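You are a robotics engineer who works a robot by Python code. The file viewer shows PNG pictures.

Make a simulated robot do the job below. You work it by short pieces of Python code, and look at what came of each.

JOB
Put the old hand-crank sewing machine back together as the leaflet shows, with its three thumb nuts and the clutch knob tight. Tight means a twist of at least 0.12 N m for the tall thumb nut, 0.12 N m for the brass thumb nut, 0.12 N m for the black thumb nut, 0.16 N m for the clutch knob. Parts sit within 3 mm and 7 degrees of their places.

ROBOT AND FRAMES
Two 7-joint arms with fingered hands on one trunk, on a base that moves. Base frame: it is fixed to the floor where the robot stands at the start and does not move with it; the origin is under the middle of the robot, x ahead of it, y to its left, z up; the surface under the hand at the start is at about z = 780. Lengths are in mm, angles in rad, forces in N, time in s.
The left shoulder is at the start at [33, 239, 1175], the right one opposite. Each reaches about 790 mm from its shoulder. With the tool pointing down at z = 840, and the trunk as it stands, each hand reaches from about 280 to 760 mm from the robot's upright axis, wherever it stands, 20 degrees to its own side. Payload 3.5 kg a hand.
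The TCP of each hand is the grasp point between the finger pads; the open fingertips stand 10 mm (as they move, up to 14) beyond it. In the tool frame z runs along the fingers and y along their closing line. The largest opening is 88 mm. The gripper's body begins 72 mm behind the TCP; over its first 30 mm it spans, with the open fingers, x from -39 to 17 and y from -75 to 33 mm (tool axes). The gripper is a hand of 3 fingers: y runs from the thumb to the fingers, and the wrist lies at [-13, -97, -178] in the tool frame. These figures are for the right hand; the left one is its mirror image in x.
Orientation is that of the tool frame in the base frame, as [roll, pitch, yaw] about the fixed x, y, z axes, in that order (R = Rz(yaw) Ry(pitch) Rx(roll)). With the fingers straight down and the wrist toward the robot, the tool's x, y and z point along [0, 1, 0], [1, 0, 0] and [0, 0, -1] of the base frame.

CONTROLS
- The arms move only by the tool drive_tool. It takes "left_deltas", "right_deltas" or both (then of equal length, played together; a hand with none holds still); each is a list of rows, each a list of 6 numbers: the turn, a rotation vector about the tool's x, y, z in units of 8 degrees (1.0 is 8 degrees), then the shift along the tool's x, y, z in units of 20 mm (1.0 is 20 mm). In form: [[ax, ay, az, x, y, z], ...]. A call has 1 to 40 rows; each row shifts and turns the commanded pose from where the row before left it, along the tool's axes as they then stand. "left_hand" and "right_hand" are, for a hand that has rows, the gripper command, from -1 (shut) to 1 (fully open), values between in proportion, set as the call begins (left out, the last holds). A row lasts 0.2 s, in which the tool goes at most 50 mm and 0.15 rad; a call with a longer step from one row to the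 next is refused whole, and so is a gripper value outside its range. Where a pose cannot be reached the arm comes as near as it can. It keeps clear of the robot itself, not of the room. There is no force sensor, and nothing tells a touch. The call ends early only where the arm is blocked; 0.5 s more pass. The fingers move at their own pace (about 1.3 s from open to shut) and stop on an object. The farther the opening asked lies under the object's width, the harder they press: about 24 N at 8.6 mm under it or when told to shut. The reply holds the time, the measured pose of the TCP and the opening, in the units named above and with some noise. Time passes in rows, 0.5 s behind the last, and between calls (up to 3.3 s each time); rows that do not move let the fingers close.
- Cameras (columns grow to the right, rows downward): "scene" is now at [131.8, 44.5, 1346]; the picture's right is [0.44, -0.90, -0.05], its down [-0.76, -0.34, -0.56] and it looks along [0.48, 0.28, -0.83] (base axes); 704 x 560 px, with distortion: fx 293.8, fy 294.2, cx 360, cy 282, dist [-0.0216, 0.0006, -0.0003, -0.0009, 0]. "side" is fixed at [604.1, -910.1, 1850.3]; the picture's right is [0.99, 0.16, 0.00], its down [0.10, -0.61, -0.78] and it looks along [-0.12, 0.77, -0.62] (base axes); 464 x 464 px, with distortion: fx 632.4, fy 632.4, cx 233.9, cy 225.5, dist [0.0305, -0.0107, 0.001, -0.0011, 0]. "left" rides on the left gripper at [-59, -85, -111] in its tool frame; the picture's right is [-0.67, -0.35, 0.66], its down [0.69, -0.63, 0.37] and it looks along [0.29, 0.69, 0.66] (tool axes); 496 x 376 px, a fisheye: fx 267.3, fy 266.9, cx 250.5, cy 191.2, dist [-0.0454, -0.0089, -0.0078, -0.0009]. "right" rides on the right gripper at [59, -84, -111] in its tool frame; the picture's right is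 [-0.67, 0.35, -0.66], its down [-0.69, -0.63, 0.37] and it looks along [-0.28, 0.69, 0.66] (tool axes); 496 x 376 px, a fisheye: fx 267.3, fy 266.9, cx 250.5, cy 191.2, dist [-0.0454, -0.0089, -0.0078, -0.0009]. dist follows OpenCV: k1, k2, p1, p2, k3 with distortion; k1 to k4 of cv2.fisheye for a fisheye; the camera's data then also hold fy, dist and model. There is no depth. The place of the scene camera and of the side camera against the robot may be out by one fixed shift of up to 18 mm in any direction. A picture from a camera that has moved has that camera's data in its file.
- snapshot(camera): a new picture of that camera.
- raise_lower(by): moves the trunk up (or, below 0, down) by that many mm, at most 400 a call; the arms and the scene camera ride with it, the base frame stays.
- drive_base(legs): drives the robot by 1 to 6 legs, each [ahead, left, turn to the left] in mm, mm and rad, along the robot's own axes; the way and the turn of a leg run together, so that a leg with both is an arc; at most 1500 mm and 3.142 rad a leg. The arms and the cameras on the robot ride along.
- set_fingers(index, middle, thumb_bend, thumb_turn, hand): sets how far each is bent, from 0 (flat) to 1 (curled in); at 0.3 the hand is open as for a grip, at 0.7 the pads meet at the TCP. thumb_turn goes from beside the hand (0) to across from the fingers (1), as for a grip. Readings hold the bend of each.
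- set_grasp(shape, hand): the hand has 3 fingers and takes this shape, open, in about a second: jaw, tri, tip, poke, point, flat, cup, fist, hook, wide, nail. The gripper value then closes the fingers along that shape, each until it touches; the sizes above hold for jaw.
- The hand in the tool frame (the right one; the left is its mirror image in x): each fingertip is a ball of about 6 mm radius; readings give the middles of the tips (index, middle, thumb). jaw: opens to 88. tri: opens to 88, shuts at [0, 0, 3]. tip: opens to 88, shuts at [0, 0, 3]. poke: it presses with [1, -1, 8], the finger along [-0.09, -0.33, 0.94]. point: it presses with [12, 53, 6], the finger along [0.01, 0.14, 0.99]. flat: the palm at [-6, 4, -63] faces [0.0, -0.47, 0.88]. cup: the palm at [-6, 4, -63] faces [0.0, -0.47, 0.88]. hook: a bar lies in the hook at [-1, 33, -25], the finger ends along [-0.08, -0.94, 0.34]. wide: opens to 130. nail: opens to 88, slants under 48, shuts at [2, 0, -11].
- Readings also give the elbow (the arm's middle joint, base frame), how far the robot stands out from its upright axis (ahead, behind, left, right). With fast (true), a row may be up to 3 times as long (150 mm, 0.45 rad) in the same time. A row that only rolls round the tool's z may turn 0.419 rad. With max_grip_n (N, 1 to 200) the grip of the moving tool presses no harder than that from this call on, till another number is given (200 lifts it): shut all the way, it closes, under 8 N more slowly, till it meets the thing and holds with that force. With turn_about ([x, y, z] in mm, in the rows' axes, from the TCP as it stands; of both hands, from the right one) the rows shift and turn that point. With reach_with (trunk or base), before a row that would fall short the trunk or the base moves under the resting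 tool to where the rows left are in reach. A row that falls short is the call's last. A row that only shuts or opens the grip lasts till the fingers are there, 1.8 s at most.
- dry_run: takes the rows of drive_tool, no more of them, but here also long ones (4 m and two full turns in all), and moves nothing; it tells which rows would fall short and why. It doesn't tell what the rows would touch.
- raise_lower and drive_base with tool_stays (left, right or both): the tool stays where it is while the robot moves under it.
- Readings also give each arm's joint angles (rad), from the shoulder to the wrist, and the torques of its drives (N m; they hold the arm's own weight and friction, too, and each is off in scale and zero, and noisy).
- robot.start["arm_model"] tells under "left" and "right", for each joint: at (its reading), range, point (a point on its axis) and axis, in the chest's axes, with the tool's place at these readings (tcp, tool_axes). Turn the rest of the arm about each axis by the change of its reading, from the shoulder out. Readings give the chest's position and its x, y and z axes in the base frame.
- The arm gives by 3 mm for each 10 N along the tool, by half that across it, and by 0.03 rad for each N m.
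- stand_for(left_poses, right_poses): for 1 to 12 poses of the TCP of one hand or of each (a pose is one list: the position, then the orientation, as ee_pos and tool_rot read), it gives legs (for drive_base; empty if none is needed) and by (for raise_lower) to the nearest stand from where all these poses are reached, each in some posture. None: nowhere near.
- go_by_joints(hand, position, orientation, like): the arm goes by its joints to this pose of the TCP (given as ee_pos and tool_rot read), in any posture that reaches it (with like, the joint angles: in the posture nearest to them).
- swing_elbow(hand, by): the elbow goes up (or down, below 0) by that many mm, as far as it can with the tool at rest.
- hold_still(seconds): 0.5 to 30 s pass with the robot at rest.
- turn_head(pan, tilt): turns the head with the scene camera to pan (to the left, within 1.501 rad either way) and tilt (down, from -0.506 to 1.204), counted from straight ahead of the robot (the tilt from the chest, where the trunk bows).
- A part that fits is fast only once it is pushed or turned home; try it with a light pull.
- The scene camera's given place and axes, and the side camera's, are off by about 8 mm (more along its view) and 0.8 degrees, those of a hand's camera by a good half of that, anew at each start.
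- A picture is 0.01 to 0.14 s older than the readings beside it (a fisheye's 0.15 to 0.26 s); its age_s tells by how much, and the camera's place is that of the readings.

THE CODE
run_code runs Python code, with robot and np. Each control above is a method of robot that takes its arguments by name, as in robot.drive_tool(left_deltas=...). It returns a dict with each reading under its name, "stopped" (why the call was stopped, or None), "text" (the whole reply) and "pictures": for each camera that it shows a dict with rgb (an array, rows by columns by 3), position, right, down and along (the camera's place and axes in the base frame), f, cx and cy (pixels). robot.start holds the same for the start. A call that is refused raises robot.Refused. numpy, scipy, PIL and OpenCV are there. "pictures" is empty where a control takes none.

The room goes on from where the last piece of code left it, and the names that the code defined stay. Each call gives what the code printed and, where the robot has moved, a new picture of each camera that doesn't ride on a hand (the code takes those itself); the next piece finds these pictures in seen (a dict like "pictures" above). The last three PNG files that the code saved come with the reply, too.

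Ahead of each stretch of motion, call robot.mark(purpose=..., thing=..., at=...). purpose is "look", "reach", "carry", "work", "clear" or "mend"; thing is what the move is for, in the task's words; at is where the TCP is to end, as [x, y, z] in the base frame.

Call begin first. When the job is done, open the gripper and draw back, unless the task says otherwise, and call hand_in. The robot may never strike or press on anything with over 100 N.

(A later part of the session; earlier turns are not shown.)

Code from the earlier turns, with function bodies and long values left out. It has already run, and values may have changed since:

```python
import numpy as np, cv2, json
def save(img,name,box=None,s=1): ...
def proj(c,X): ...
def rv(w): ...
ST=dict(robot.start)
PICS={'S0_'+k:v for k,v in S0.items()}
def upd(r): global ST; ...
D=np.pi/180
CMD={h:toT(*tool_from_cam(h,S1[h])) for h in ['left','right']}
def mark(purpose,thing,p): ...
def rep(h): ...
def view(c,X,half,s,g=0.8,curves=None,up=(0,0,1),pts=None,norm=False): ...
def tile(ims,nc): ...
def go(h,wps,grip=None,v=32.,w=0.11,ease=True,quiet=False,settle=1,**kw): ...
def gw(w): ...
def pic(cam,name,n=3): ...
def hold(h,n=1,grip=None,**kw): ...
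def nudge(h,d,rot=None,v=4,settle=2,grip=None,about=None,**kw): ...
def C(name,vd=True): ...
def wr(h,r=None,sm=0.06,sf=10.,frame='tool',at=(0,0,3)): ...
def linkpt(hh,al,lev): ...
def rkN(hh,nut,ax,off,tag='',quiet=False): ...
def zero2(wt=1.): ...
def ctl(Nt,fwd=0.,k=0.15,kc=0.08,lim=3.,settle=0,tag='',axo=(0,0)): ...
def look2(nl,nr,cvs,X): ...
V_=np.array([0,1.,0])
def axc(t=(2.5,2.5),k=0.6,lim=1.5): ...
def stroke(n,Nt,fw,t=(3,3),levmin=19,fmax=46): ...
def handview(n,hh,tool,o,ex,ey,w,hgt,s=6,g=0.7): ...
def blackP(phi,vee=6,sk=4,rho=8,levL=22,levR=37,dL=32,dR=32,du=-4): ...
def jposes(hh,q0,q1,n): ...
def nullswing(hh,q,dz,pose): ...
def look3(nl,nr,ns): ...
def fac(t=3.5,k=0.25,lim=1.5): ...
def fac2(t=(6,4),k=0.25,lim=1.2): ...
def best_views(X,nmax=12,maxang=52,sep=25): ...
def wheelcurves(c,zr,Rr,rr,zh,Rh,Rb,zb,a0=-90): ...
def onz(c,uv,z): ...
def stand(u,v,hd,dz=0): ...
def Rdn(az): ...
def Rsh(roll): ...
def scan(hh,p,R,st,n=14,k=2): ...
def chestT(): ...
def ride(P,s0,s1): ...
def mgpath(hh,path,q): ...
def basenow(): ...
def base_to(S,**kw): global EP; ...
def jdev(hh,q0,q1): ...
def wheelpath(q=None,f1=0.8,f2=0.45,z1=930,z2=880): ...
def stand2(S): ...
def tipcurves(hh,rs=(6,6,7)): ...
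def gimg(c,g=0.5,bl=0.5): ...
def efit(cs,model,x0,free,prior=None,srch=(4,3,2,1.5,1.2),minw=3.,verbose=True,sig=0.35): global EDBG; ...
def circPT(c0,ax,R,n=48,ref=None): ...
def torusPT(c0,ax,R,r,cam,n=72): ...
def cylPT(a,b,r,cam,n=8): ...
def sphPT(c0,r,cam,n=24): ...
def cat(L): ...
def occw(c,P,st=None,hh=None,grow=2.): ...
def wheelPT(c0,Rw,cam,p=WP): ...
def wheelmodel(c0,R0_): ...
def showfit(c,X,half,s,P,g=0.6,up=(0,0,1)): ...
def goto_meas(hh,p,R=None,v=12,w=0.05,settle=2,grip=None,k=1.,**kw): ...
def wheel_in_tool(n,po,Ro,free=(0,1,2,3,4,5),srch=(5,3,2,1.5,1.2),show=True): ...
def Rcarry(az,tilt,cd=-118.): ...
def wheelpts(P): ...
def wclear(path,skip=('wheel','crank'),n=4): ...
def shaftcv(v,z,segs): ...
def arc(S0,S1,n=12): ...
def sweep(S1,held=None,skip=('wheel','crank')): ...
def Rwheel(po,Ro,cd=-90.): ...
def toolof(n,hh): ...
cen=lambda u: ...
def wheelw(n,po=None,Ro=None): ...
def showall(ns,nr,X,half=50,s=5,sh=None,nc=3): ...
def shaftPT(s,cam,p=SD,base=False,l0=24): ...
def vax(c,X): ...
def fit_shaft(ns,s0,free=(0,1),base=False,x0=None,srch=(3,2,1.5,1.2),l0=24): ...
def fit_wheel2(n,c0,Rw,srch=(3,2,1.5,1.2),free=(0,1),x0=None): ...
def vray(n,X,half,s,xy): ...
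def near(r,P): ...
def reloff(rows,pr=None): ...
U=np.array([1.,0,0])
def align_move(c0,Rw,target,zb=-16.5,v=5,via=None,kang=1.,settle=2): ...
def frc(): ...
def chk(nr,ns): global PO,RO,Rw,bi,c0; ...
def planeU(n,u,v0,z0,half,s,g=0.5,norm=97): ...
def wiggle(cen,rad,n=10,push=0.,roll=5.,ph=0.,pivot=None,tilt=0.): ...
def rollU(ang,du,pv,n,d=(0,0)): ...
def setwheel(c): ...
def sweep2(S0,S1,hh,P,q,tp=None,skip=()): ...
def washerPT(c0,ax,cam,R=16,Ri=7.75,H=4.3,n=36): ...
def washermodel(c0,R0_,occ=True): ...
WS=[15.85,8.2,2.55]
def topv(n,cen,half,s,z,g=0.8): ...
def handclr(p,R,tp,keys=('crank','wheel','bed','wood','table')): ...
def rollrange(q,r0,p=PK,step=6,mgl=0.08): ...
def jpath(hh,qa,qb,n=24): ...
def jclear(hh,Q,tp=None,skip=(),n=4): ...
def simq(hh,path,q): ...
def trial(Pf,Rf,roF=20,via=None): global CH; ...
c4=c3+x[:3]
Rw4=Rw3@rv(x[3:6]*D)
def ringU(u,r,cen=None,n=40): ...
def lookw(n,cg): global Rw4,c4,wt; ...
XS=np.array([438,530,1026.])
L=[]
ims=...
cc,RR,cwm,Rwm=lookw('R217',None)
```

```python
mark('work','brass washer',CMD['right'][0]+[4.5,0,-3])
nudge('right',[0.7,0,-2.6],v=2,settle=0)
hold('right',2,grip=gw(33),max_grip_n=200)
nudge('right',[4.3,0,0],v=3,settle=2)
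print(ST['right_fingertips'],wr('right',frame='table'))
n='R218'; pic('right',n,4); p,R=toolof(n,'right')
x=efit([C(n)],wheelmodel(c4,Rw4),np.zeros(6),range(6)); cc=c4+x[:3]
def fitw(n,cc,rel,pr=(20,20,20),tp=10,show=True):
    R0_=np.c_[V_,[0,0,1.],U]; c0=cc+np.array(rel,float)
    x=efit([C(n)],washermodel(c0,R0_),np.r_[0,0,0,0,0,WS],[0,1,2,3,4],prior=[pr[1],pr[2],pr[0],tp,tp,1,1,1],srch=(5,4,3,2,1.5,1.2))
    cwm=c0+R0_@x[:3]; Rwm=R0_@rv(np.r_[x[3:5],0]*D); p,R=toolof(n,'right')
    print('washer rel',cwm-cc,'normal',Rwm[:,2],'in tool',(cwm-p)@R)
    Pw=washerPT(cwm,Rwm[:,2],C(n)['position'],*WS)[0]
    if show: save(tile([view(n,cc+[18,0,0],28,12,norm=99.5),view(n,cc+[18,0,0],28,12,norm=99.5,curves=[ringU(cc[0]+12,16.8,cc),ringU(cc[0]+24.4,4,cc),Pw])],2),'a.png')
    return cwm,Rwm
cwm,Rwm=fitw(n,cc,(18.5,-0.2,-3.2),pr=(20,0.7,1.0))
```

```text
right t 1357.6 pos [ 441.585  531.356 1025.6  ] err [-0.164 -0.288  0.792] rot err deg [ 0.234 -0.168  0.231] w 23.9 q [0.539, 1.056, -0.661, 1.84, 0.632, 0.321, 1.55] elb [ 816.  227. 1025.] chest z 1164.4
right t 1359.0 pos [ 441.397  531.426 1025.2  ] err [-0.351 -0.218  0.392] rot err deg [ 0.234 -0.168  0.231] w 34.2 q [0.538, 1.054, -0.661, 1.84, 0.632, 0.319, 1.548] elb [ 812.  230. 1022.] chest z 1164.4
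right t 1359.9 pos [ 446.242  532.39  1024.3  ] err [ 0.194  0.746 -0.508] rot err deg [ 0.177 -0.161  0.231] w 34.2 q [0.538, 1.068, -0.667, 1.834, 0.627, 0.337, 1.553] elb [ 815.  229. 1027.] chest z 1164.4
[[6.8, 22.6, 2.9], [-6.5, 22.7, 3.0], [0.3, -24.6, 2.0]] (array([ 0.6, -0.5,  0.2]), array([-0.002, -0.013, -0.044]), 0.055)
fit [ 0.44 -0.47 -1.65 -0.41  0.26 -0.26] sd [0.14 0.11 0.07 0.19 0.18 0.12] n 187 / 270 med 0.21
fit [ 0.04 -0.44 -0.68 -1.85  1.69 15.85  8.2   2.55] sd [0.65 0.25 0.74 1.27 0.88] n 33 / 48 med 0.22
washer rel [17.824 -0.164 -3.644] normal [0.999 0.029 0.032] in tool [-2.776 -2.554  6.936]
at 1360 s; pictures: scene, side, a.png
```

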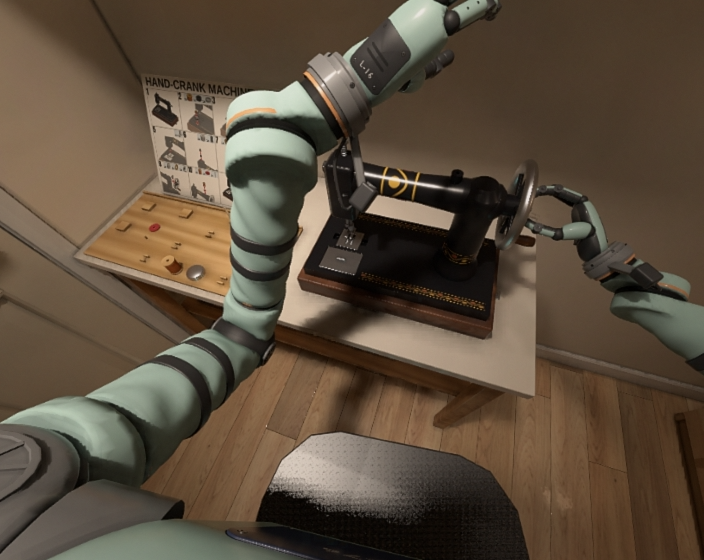

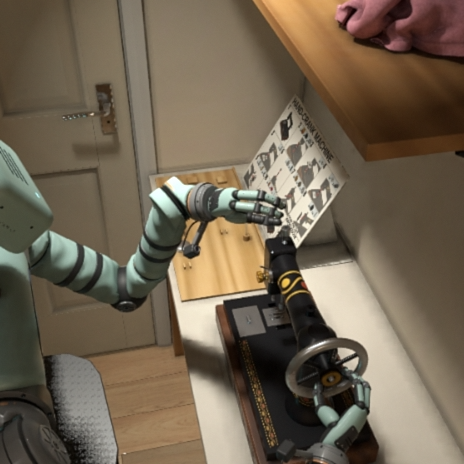

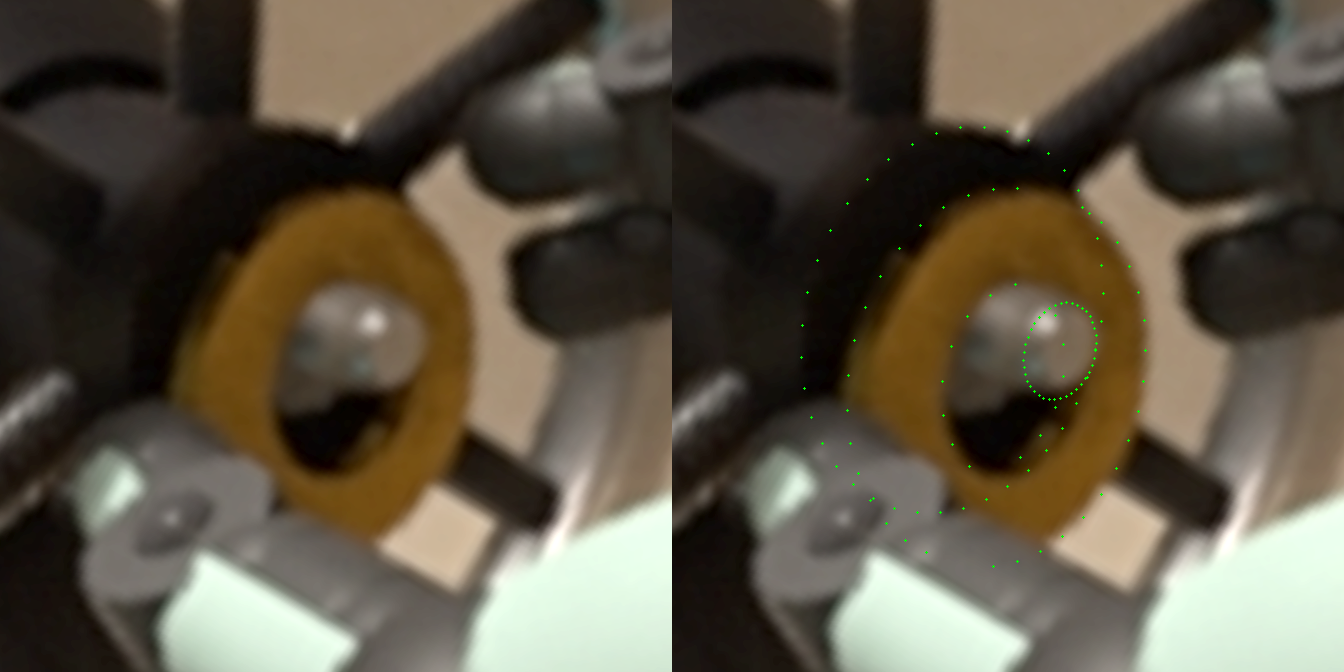

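```python
nudge('right',[-1.2,-0.8,-1.5],v=2,settle=1)
hold('right',3,grip=gw(22),max_grip_n=2.0)
hold('right',2)
print(ST['right_fingertips'],wr('right',frame='table'))
def lookw2(n,rel,pr):
    pic('right',n,4); x=efit([C(n)],wheelmodel(c4,Rw4),np.zeros(6),range(6),verbose=False); cc=c4+x[:3]; print('wheel',cc,'roll',x[5].round(1))
    return (cc,)+fitw(n,cc,rel,pr)
cc,cwm,Rwm=lookw2('R219',(17.8,-0.2,-3.6),(20,0.7,1.0))
```

```text
right t 1360.6 pos [ 445.47   532.038 1023.   ] err [ 0.622  1.194 -0.308] rot err deg [ 0.288 -0.194  0.17 ] w 34.2 q [0.536, 1.063, -0.665, 1.834, 0.627, 0.335, 1.55] elb [ 815.  229. 1025.] chest z 1164.4
right t 1362.1 pos [ 445.88   531.991 1023.1  ] err [ 1.031  1.148 -0.208] rot err deg [ 0.288 -0.194  0.17 ] w 22.9 q [0.536, 1.065, -0.667, 1.834, 0.627, 0.335, 1.55] elb [ 815.  229. 1025.] chest z 1164.4
right t 1362.9 pos [ 445.74   531.617 1022.5  ] err [ 0.891  0.773 -0.808] rot err deg [ 0.288 -0.194  0.17 ] w 22.9 q [0.532, 1.061, -0.665, 1.834, 0.627, 0.335, 1.548] elb [ 812.  229. 1023.] chest z 1164.4
[[6.1, 17.0, 4.1], [-7.1, 18.2, 2.9], [1.1, -19.2, 3.1]] (array([0.6, 0.1, 0.9]), array([-0.002,  0.009, -0.03 ]), 0.055)
wheel [ 423.089  531.042 1024.536] roll -0.1
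fit [ 0.02  0.33  0.48  2.95  8.06 15.85  8.2   2.55] sd [0.67 0.29 0.74 1.48 0.95] n 26 / 48 med 0.16
washer rel [18.283 -0.185 -3.266] normal [ 0.989  0.14  -0.051] in tool [-1.397 -1.504  5.971]
at 1363 s; pictures: scene, side, a.png
```

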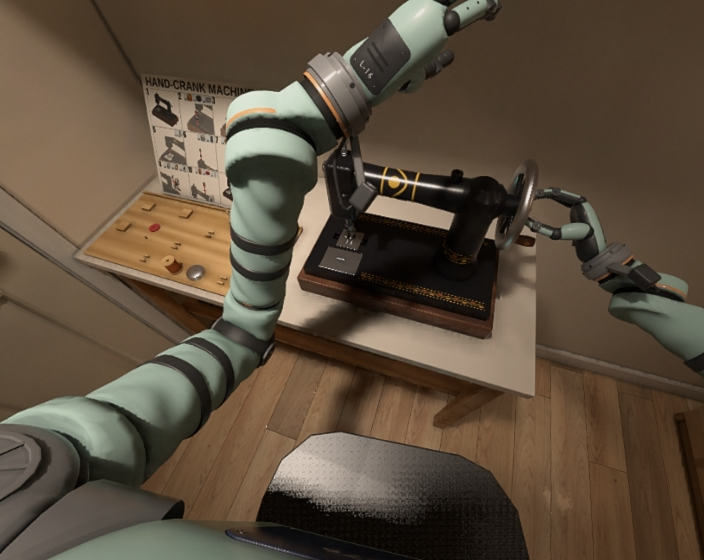

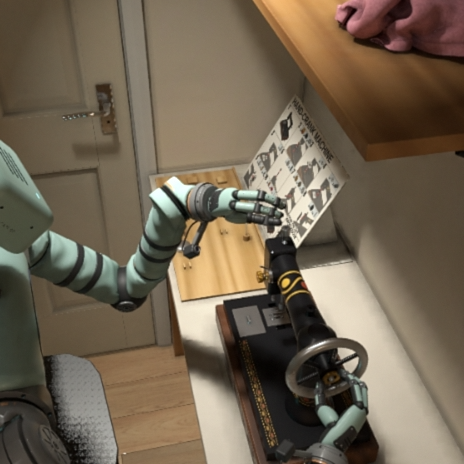

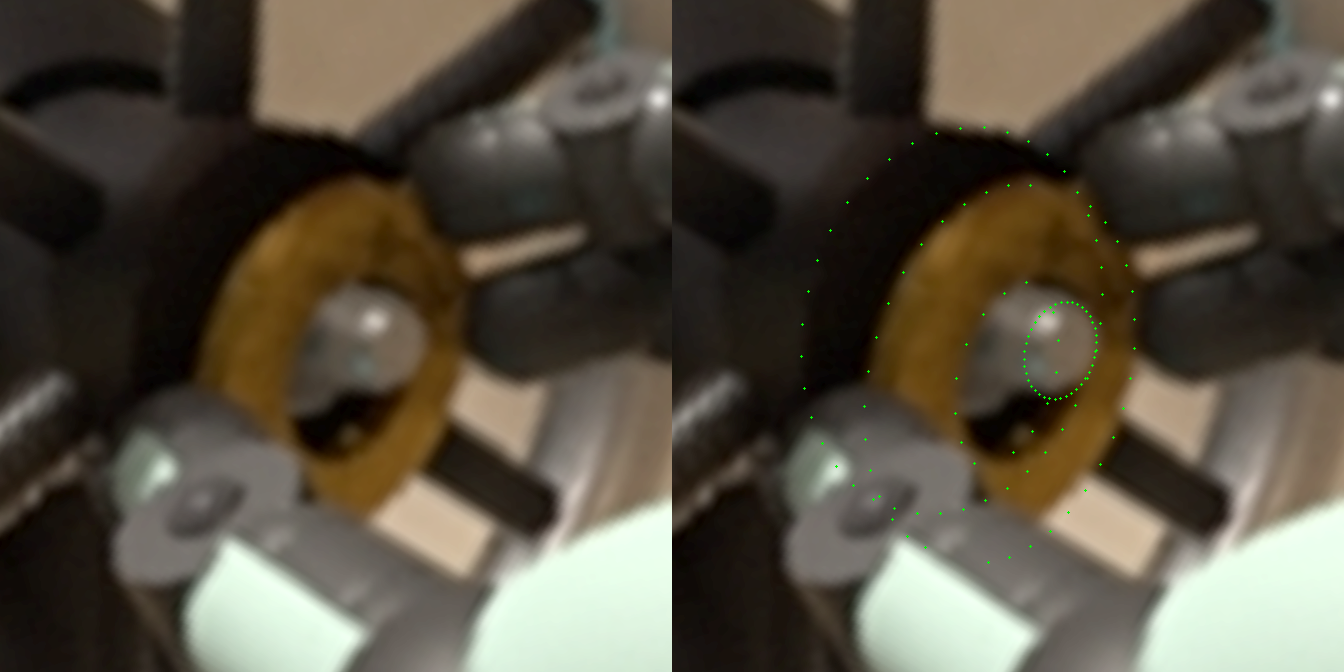

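```python
p,R=CMD['right']
go('right',[(p+[-0.5,0,3.9],R),(p+[-4.0,0,3.9],R)],v=2.0,ease=False,settle=2)
print(ST['right_fingertips'],wr('right',frame='table'))
cc,cwm,Rwm=lookw2('R220',(15,-0.2,0.3),(20,0.7,2.0))
```

```text
right t 1364.5 pos [ 441.445  530.982 1027.2  ] err [ 0.596  0.138 -0.008] rot err deg [ 0.288 -0.194  0.342] w 24.7 q [0.538, 1.056, -0.656, 1.848, 0.639, 0.309, 1.548] elb [ 813.  230. 1024.] chest z 1164.1
[[7.0, 16.7, 3.8], [-7.4, 18.8, 3.4], [0.6, -18.8, 3.2]] (array([ 3.2, -0.6, -0.1]), array([-0.006,  0.004, -0.024]), 0.055)
wheel [ 422.824  531.443 1024.909] roll -0.1
fit [-0.02 -0.27  2.18  1.02  8.41 15.85  8.2   2.55] sd [0.68 0.26 0.73 1.19 0.82] n 29 / 48 med 0.08
washer rel [17.179 -0.217  0.027] normal [ 0.989  0.146 -0.018] in tool [-3.006 -1.318  3.289]
at 1365 s; pictures: scene, side, a.png
```

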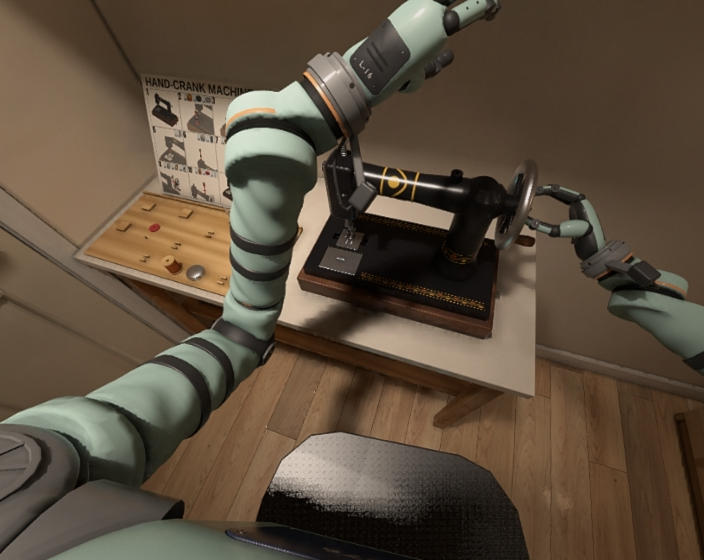

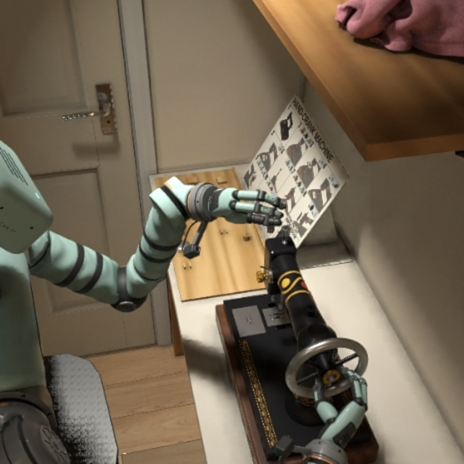

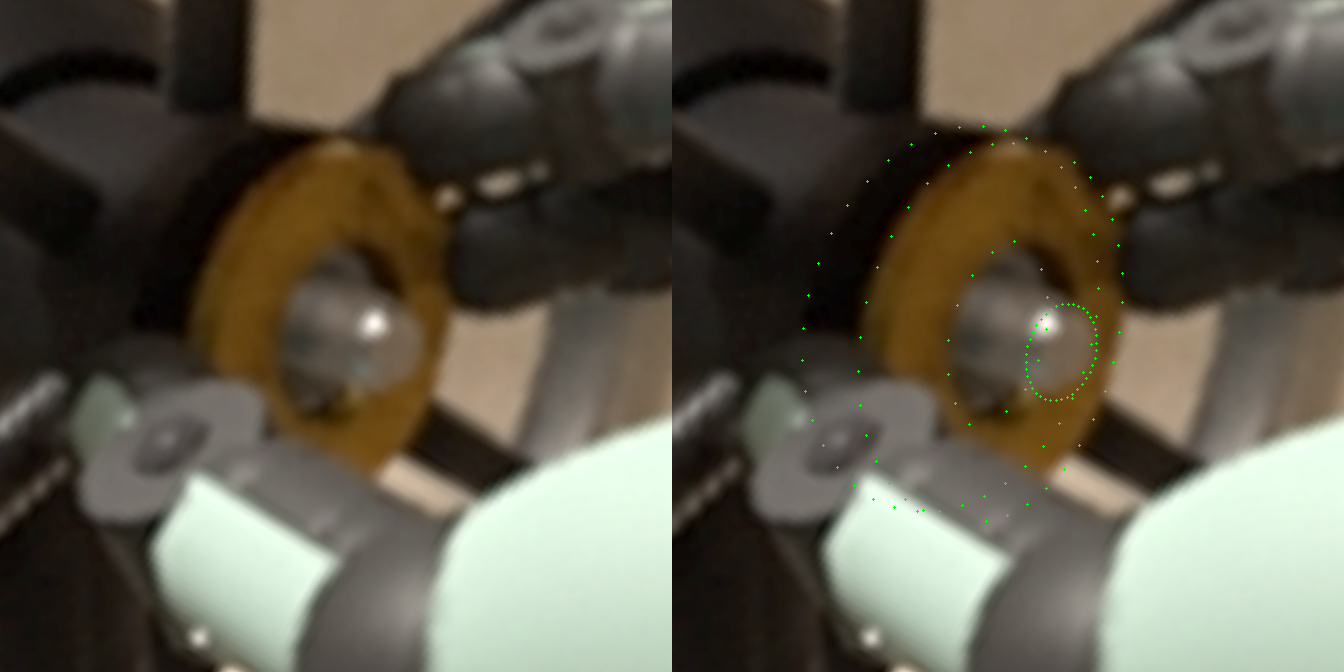

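```python
nudge('right',[0,0,-1.2],v=2,settle=0)
hold('right',2,grip=gw(33),max_grip_n=200)
nudge('right',[10.5,-0.4,-5.0],v=4,settle=2)
print(ST['right_fingertips'],wr('right',frame='table'))
cc,cwm,Rwm=lookw2('R221',(17,-0.2,-2.5),(20,0.7,3.0))
```

```text
right t 1365.0 pos [ 442.803  530.046 1027.7  ] err [ 1.955 -0.798  1.692] rot err deg [ 0.288 -0.194  0.342] w 25.5 q [0.534, 1.056, -0.656, 1.848, 0.639, 0.311, 1.546] elb [ 815.  230. 1021.] chest z 1164.1
right t 1366.3 pos [ 441.281  530.829 1026.6  ] err [ 0.432 -0.015  0.592] rot err deg [ 0.229 -0.207  0.281] w 33.0 q [0.534, 1.052, -0.654, 1.848, 0.639, 0.309, 1.546] elb [ 815.  230. 1021.] chest z 1163.7
right t 1367.5 pos [ 452.131  530.721 1020.   ] err [ 0.782  0.277 -1.008] rot err deg [ 0.229 -0.207  0.281] w 33.4 q [0.529, 1.082, -0.674, 1.829, 0.62, 0.365, 1.552] elb [ 819.  228. 1029.] chest z 1163.7
[[7.8, 22.1, 2.7], [-7.4, 23.2, 2.9], [0.6, -23.0, 2.5]] (array([ 1.3, -1. ,  0.1]), array([-0.008,  0.   , -0.003]), 0.056)
wheel [ 422.408  530.34  1025.944] roll -0.0
fit [ 0.06 -1.57  0.81 -0.82  1.11 15.85  8.2   2.55] sd [0.64 0.25 0.77 1.07 0.88] n 40 / 48 med 0.18
washer rel [17.811 -0.143 -4.069] normal [1.    0.019 0.014] in tool [ 0.01  -0.816 13.676]
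at 1368 s; pictures: scene, side, a.png
```

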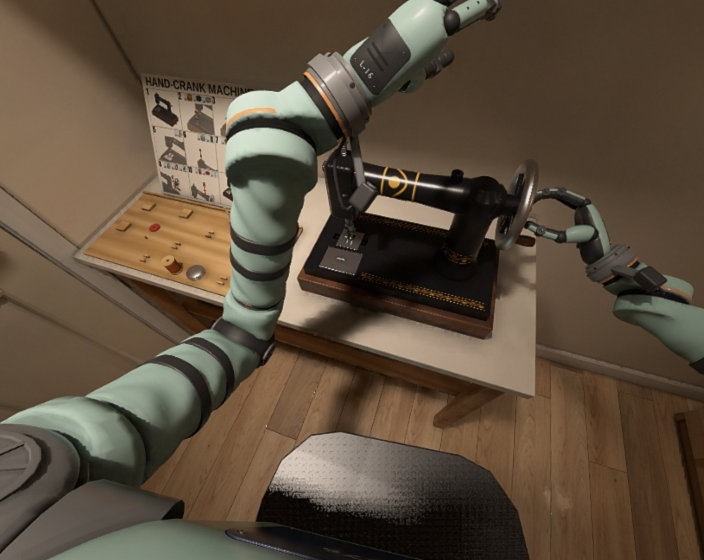

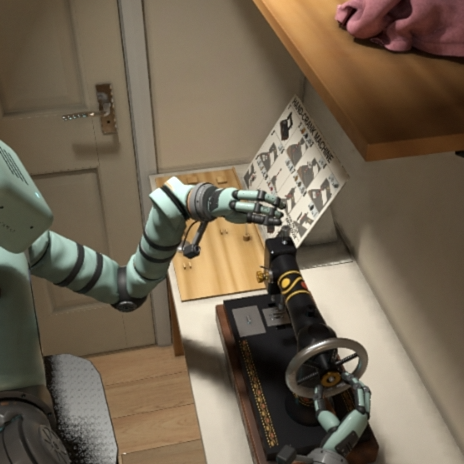

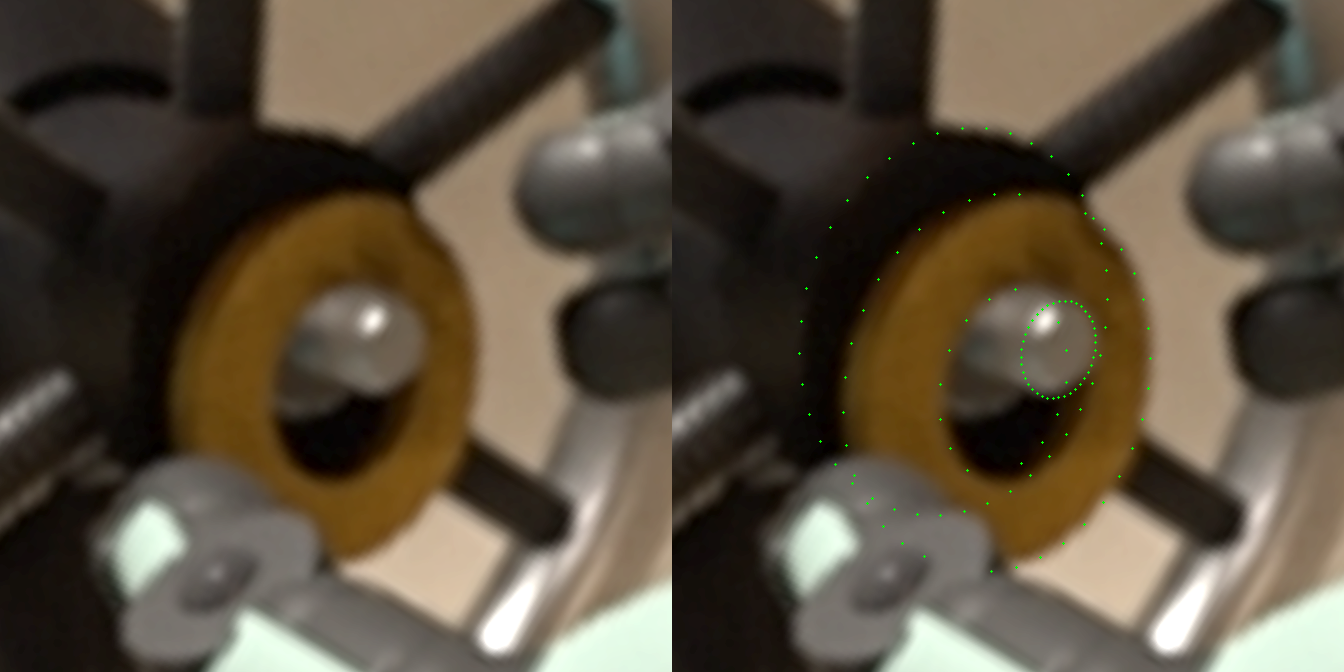

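```python
nudge('right',[0,-0.8,-0.2],v=2,settle=3,grip=gw(12.5),max_grip_n=8)
print(ST['right_fingertips'],wr('right',frame='table'))
nudge('right',[-6.5,0,0],v=2.5,settle=2)
print(ST['right_fingertips'],wr('right',frame='table'))
cc,cwm,Rwm=lookw2('R222',(16,-0.2,-4),(20,0.7,3.0))
```

```text
right t 1370.7 pos [ 452.774  531.014 1021.5  ] err [1.426 1.37  0.692] rot err deg [ 0.229 -0.207  0.281] w 12.0 q [0.524, 1.082, -0.668, 1.834, 0.621, 0.36, 1.55] elb [ 817.  226. 1030.] chest z 1163.7
[[8.0, 12.4, 3.7], [-6.4, 13.2, 3.1], [-0.1, -13.0, 2.7]] (array([ 0.2, -0.1,  0.2]), array([ 0.004, -0.002, -0.03 ]), 0.056)
right t 1372.3 pos [ 450.891  529.69  1021.2  ] err [6.042 0.046 0.392] rot err deg [0.207 0.115 0.051] w 15.3 q [0.524, 1.063, -0.661, 1.836, 0.628, 0.342, 1.541] elb [ 816.  229. 1028.] chest z 1163.6
[[6.6, 12.1, 3.0], [-6.4, 13.2, 3.1], [0.2, -14.4, 2.0]] (array([10.1, -2. ,  2.2]), array([0.003, 0.005, 0.029]), 0.055)
wheel [ 420.837  531.286 1025.75 ] roll -0.1
fit [ 0.13  0.26  1.34  4.82 -3.62 15.85  8.2   2.55] sd [0.64 0.37 0.82 2.95 2.33] n 24 / 48 med 0.20
washer rel [17.342 -0.068 -3.74 ] normal [ 0.994 -0.063 -0.084] in tool [-0.943  0.221 11.419]
at 1372 s; pictures: scene, side, a.png
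```

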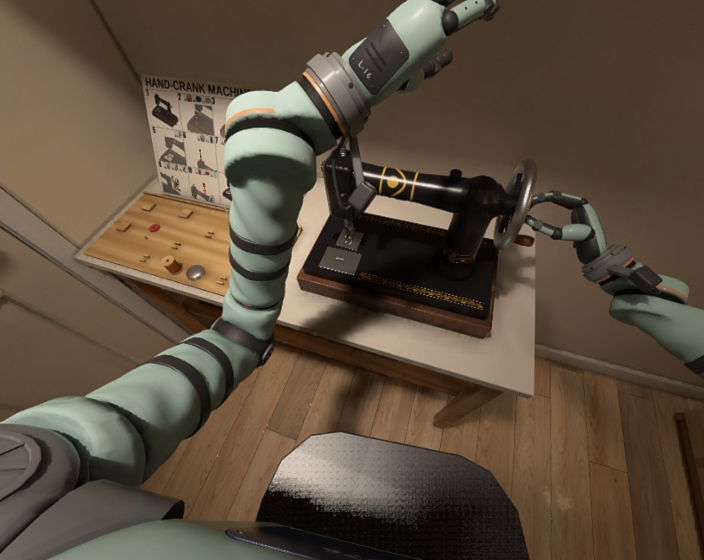

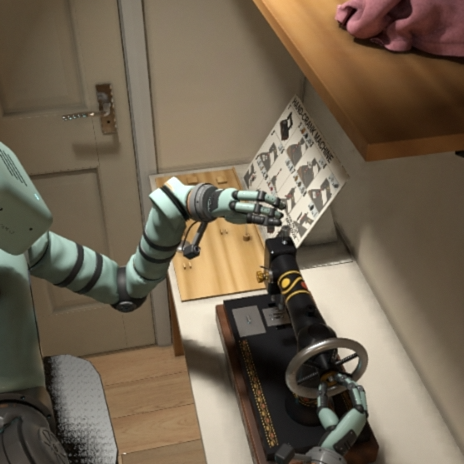

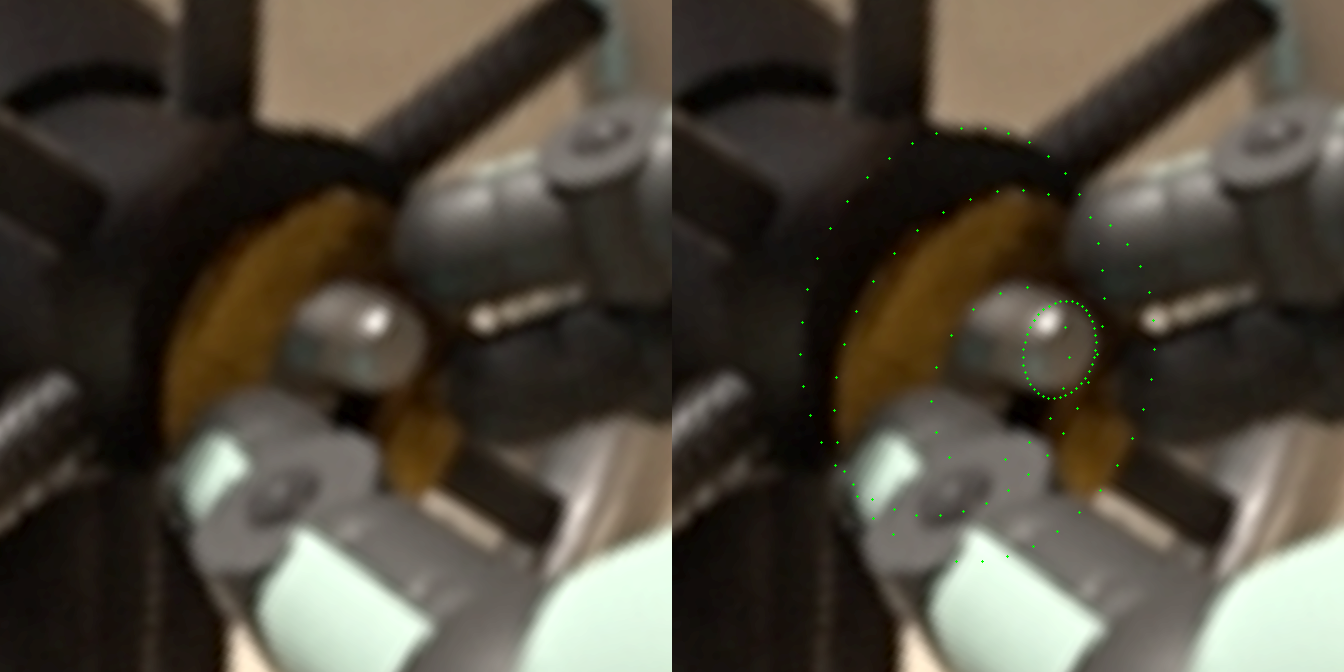

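```python
p,R=CMD['right']
go('right',[(p+[2.2,0,0.8],R),(p+[2.2,0,5.2],R)],v=1.5,ease=False,settle=2)
print(ST['right_fingertips'],wr('right',frame='table'))
cc,cwm,Rwm=lookw2('R223',(15.5,-0.2,-0.5),(20,0.7,3.0))
```

```text
right t 1374.1 pos [ 449.848  531.468 1027.2  ] err [2.799 1.824 1.192] rot err deg [ 0.131 -0.056  0.076] w 13.0 q [0.525, 1.073, -0.656, 1.848, 0.637, 0.33, 1.548] elb [ 817.  227. 1030.] chest z 1164.7
[[7.4, 9.0, 2.3], [-7.1, 10.6, 2.8], [-1.5, -10.7, 1.3]] (array([ 5.4, -0.3, -0.7]), array([-0.014, -0.002, -0.022]), 0.055)
wheel [ 421.228  529.822 1024.262] roll -0.1
fit [ 0.    1.09 -3.48  1.15  1.72 15.85  8.2   2.55] sd [0.62 0.27 0.81 2.08 1.13] n 28 / 48 med 0.25
washer rel [12.017 -0.199  0.586] normal [ 0.999  0.03  -0.02 ] in tool [-0.765 -0.022 16.209]
at 1374 s; pictures: scene, side, a.png
```

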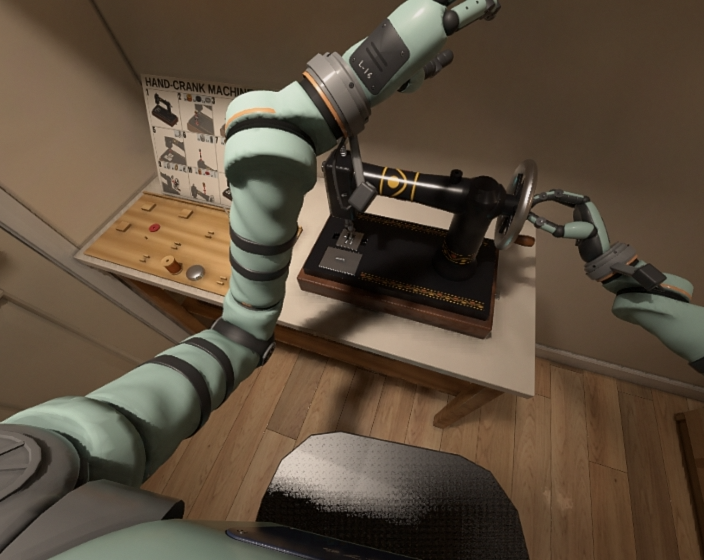

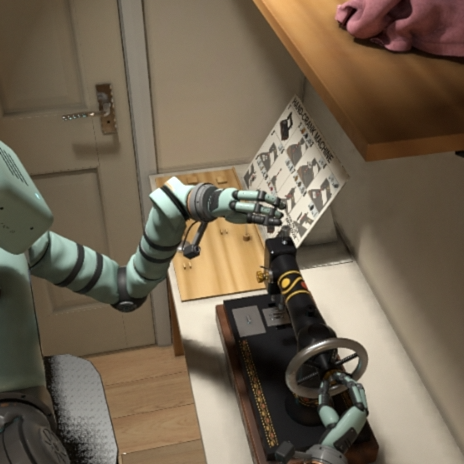

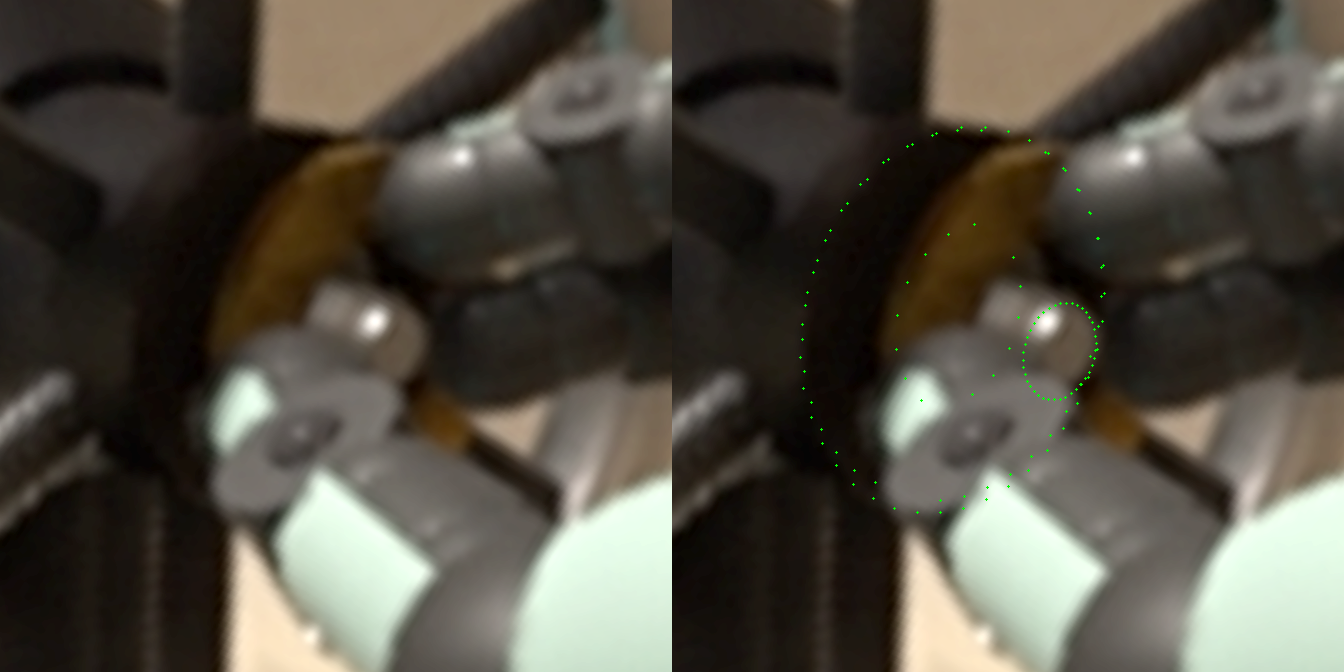

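```python
def fitw2(n,cc,rel,pr=(0.5,5,5),tp=3,srch=(3,2,1.5,1.2)):
    R0_=np.c_[V_,[0,0,1.],U]; c0=cc+np.array(rel,float); c=C(n); im=cv2.GaussianBlur(c['rgb'].astype(np.float32),(0,0),0.6)
    br=((im[...,0]-im[...,2])/(im[...,0]+im[...,2]+20)>0.42).astype(np.uint8); near=cv2.dilate(br,np.ones((5,5),np.uint8))
    m0=washermodel(c0,R0_)
    def m(x,c,k):
        P,T,w=m0(x,c,k); q=proj(c,P).round().astype(int); return P,T,w*near[q[:,1],q[:,0]]
    x=efit([c],m,np.r_[0,0,0,0,0,WS],[0,1,2,3,4],prior=[pr[1],pr[2],pr[0],tp,tp,1,1,1],srch=srch)
    cwm=c0+R0_@x[:3]; Rwm=R0_@rv(np.r_[x[3:5],0]*D); p,R=toolof(n,'right')
    print('washer rel',cwm-cc,'normal',Rwm[:,2],'in tool',(cwm-p)@R)
    Pw=washerPT(cwm,Rwm[:,2],c['position'],*WS,n=72)[0]
    save(tile([view(n,cc+[18,0,0],26,13,g=0.55),view(n,cc+[18,0,0],26,13,g=0.55,curves=[Pw])],2),'a.png')
    return cwm,Rwm
cwm,Rwm=fitw2('R223',cc,(17.3,1.5,0))
```

```text
fit [ 2.62 -0.22  0.03 -0.01  0.13 15.85  8.2   2.55] sd [0.79 0.42 0.5  2.75 2.89] n 11 / 48 med 0.08
washer rel [17.33   4.12  -0.222] normal [1.    0.002 0.   ] in tool [-3.208  3.808 11.022]
at 1374 s; pictures: a.png
```

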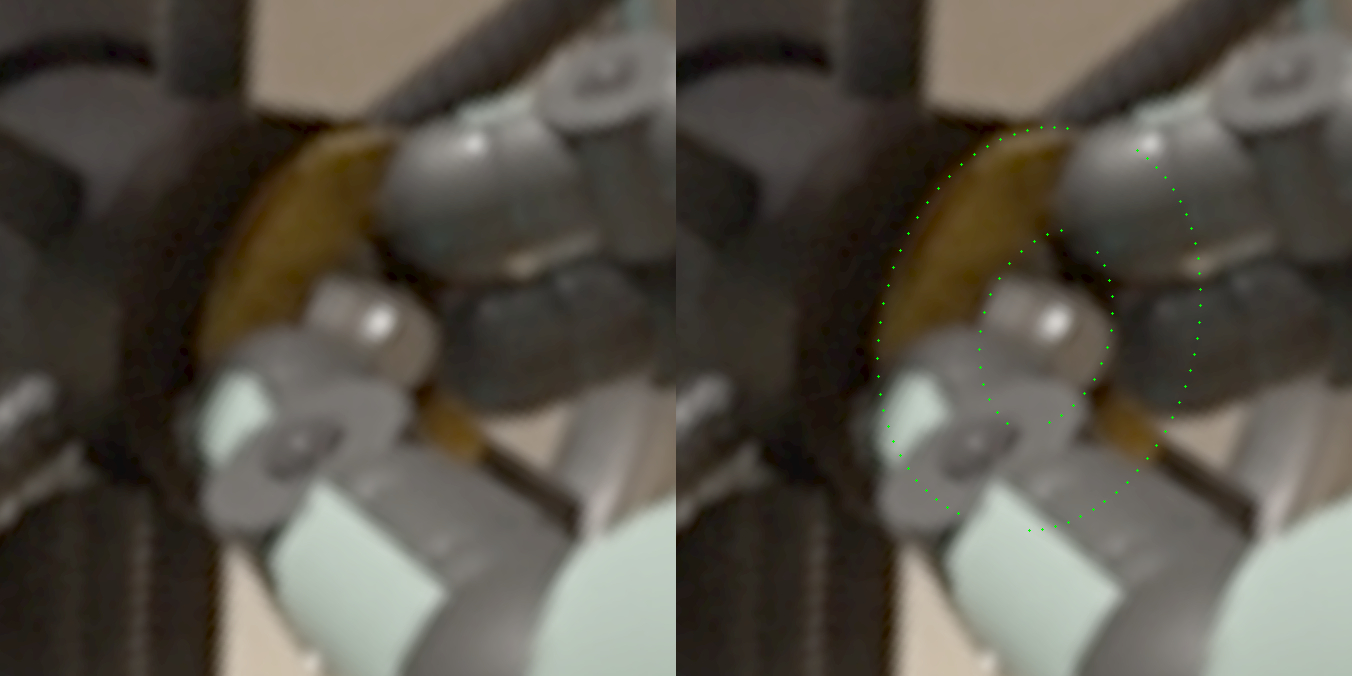

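```python
nudge('right',[-0.5,-4.3,0.3],v=1.3,settle=2)
print(ST['right_fingertips'],wr('right',frame='table'))
def lookw3(n,rel,pr=(0.5,5,5)):
    pic('right',n,4); x=efit([C(n)],wheelmodel(c4,Rw4),np.zeros(6),range(6),verbose=False); cc=c4+x[:3]; print('wheel',cc,'roll',x[5].round(1),'tcp rel',toolof(n,'right')[0]-cc)
    return (cc,)+fitw2(n,cc,rel,pr)
cc,cwm,Rwm=lookw3('R224',(17.3,0.5,0))
```

```text
right t 1375.4 pos [ 448.517  527.054 1026.8  ] err [1.968 1.711 0.492] rot err deg [0.142 0.042 0.094] w 10.7 q [0.51, 1.072, -0.641, 1.864, 0.644, 0.319, 1.539] elb [ 820.  223. 1026.] chest z 1164.7
[[7.6, 11.6, 4.0], [-7.3, 11.9, 3.0], [0.2, -13.1, 3.1]] (array([ 5.4, -0.3,  0.5]), array([ 0.004, -0.005, -0.003]), 0.055)
wheel [ 422.629  530.814 1024.963] roll -0.1 tcp rel [27.413 -4.386  2.65 ]
fit [ 2.54  0.64  0.03 -0.63  0.09 15.85  8.2   2.55] sd [0.73 0.37 0.49 2.22 2.24] n 9 / 48 med 0.26
washer rel [17.327  3.044  0.638] normal [1.    0.002 0.011] in tool [-4.062  6.153 10.326]
at 1375 s; pictures: scene, side, a.png
```

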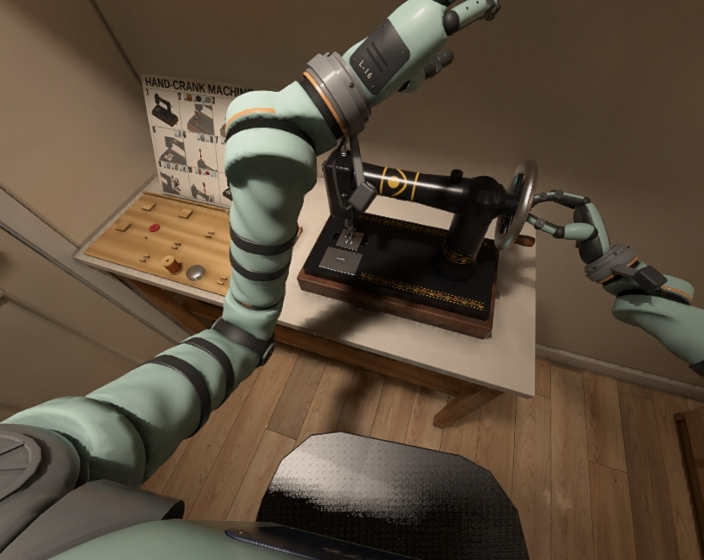

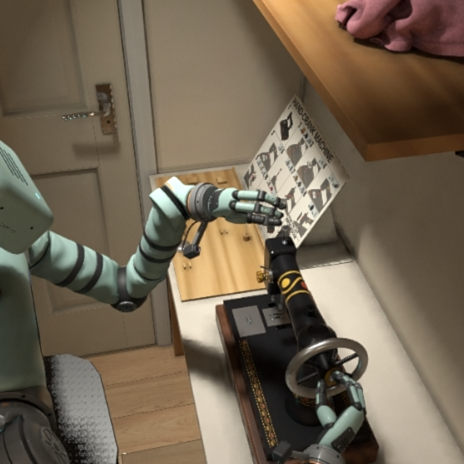

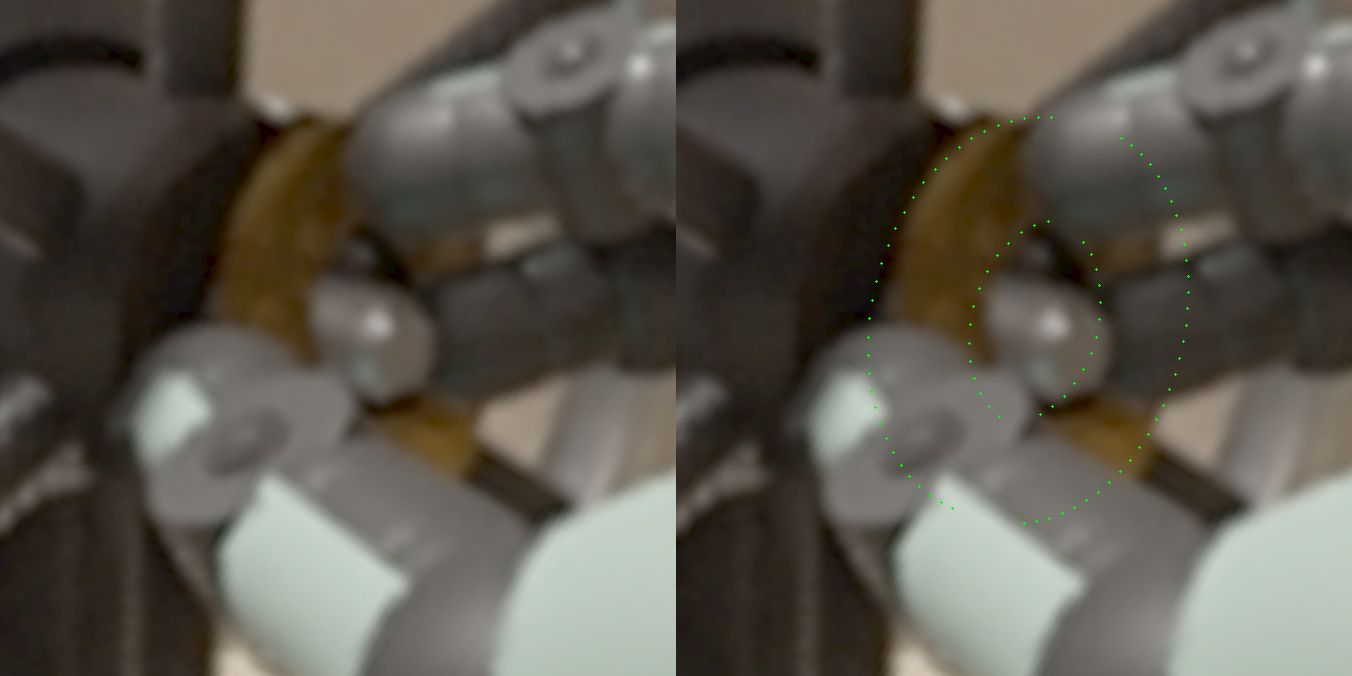

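```python
p,R=CMD['right']
mark('mend','brass washer',p+[18,3,-4])
go('right',[(p+[5,1.5,0],R),(p+[18,3,-4],Rsh(12))],v=4,w=0.04,settle=0)
r=upd(robot.set_grasp(shape='nail',hand='right')); rep('right')
hold('right',3,grip=gw(43),max_grip_n=200)
print(ST['right_fingertips'],wr('right',frame='table'))
cc,cwm,Rwm=lookw2('R225',(18,-0.2,-4),(20,0.5,3.0))
print('tcp rel',toolof('R225','right')[0]-cc)
```

```text
right t 1377.2 pos [ 465.276  529.326 1022.2  ] err [ 0.727  0.982 -0.108] rot err deg [ 0.02  -0.157  0.316] w 12.4 q [0.552, 1.166, -0.723, 1.854, 0.691, 0.358, 1.676] elb [ 830.  229. 1049.] chest z 1165.6
right t 1378.2 pos [ 465.24   529.233 1022.4  ] err [0.692 0.889 0.092] rot err deg [0.078 0.022 0.22 ] w 77.8 q [0.552, 1.166, -0.721, 1.854, 0.691, 0.358, 1.674] elb [ 830.  224. 1049.] chest z 1165.6
right t 1379.8 pos [ 465.24   529.233 1022.4  ] err [0.692 0.889 0.092] rot err deg [0.078 0.022 0.22 ] w 45.0 q [0.552, 1.166, -0.721, 1.854, 0.691, 0.358, 1.674] elb [ 830.  224. 1049.] chest z 1165.6
[[0.0, 28.2, -10.7], [-6.9, -2.8, -39.9], [0.3, -29.3, -11.5]] (array([ 0.5, -0.5,  0.1]), array([ 0.002, -0.   , -0.005]), 0.057)
wheel [ 422.031  530.688 1024.429] roll 0.1
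fit [ 0.18 -0.01 -0.56 -0.73  4.29 15.85  8.2   2.55] sd [0.44 0.28 0.67 1.07 0.97] n 46 / 48 med 0.26
washer rel [17.439 -0.025 -4.011] normal [0.997 0.075 0.013] in tool [-3.258  1.114 25.627]
tcp rel [43.072 -1.653 -1.031]
at 1380 s; pictures: scene, side, a.png
```

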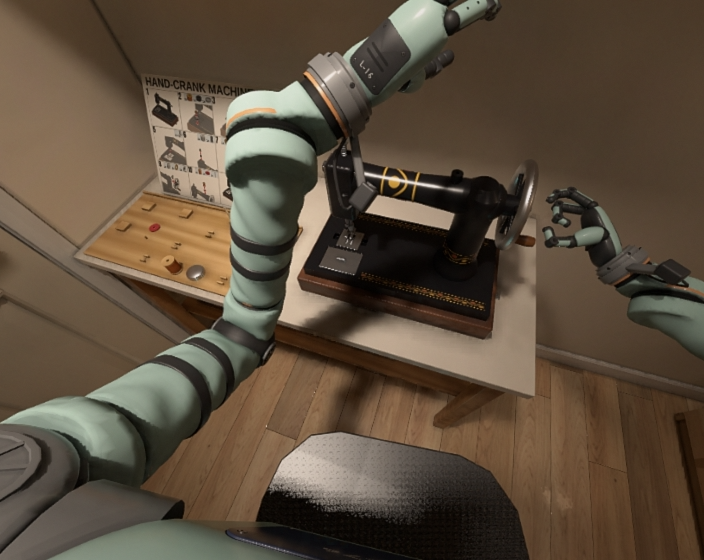

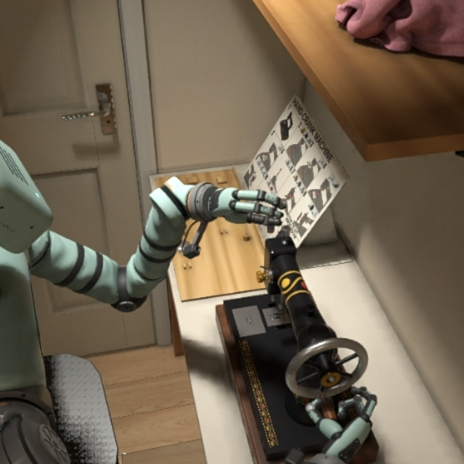

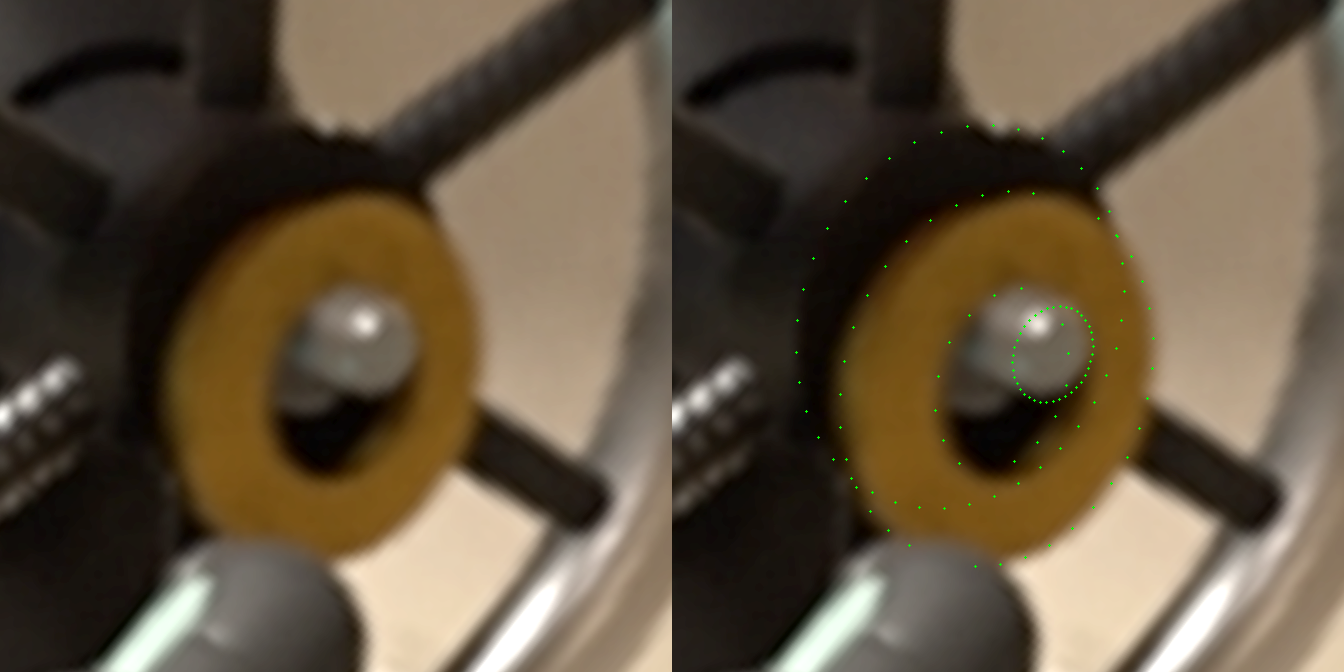

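```python
p,R=toolof('R225','right'); d=R@((cwm-p)@R-np.array([1.3,-0.5,-3.6])); print(d)
pc,Rc=CMD['right']; mark('reach','brass washer',pc+d)
go('right',[(pc+d+[12,0,0],Rc),(pc+d,Rc)],v=8,settle=2,grip=gw(40))
print(ST['right_fingertips'],wr('right',frame='table'))
cc,cwm,Rwm=lookw2('R226',(17.5,-0.1,-4),(20,0.5,3.0))
print('tcp rel',toolof('R226','right')[0]-cc)
```

```text
[-29.236   2.368  -4.15 ]
right t 1382.2 pos [ 436.272  530.568 1018.3  ] err [ 0.96  -0.144  0.142] rot err deg [0.078 0.022 0.22 ] w 42.8 q [0.562, 1.068, -0.703, 1.852, 0.714, 0.267, 1.637] elb [ 814.  233. 1030.] chest z 1165.6
[[1.2, 26.9, -11.8], [-7.1, -2.9, -39.4], [0.3, -27.6, -11.2]] (array([ 0. , -0.2,  0.2]), array([-0.007, -0.011, -0.022]), 0.055)
wheel [ 421.678  530.674 1025.197] roll 0.0
fit [ 0.13  0.04  0.   -1.23  4.29 15.85  8.2   2.55] sd [0.41 0.25 0.5  0.76 0.68] n 46 / 48 med 0.17
washer rel [17.503  0.03  -3.962] normal [0.997 0.075 0.021] in tool [ 1.266  0.214 -3.126]
tcp rel [14.375  0.071 -5.242]
at 1383 s; pictures: scene, side, a.png
```

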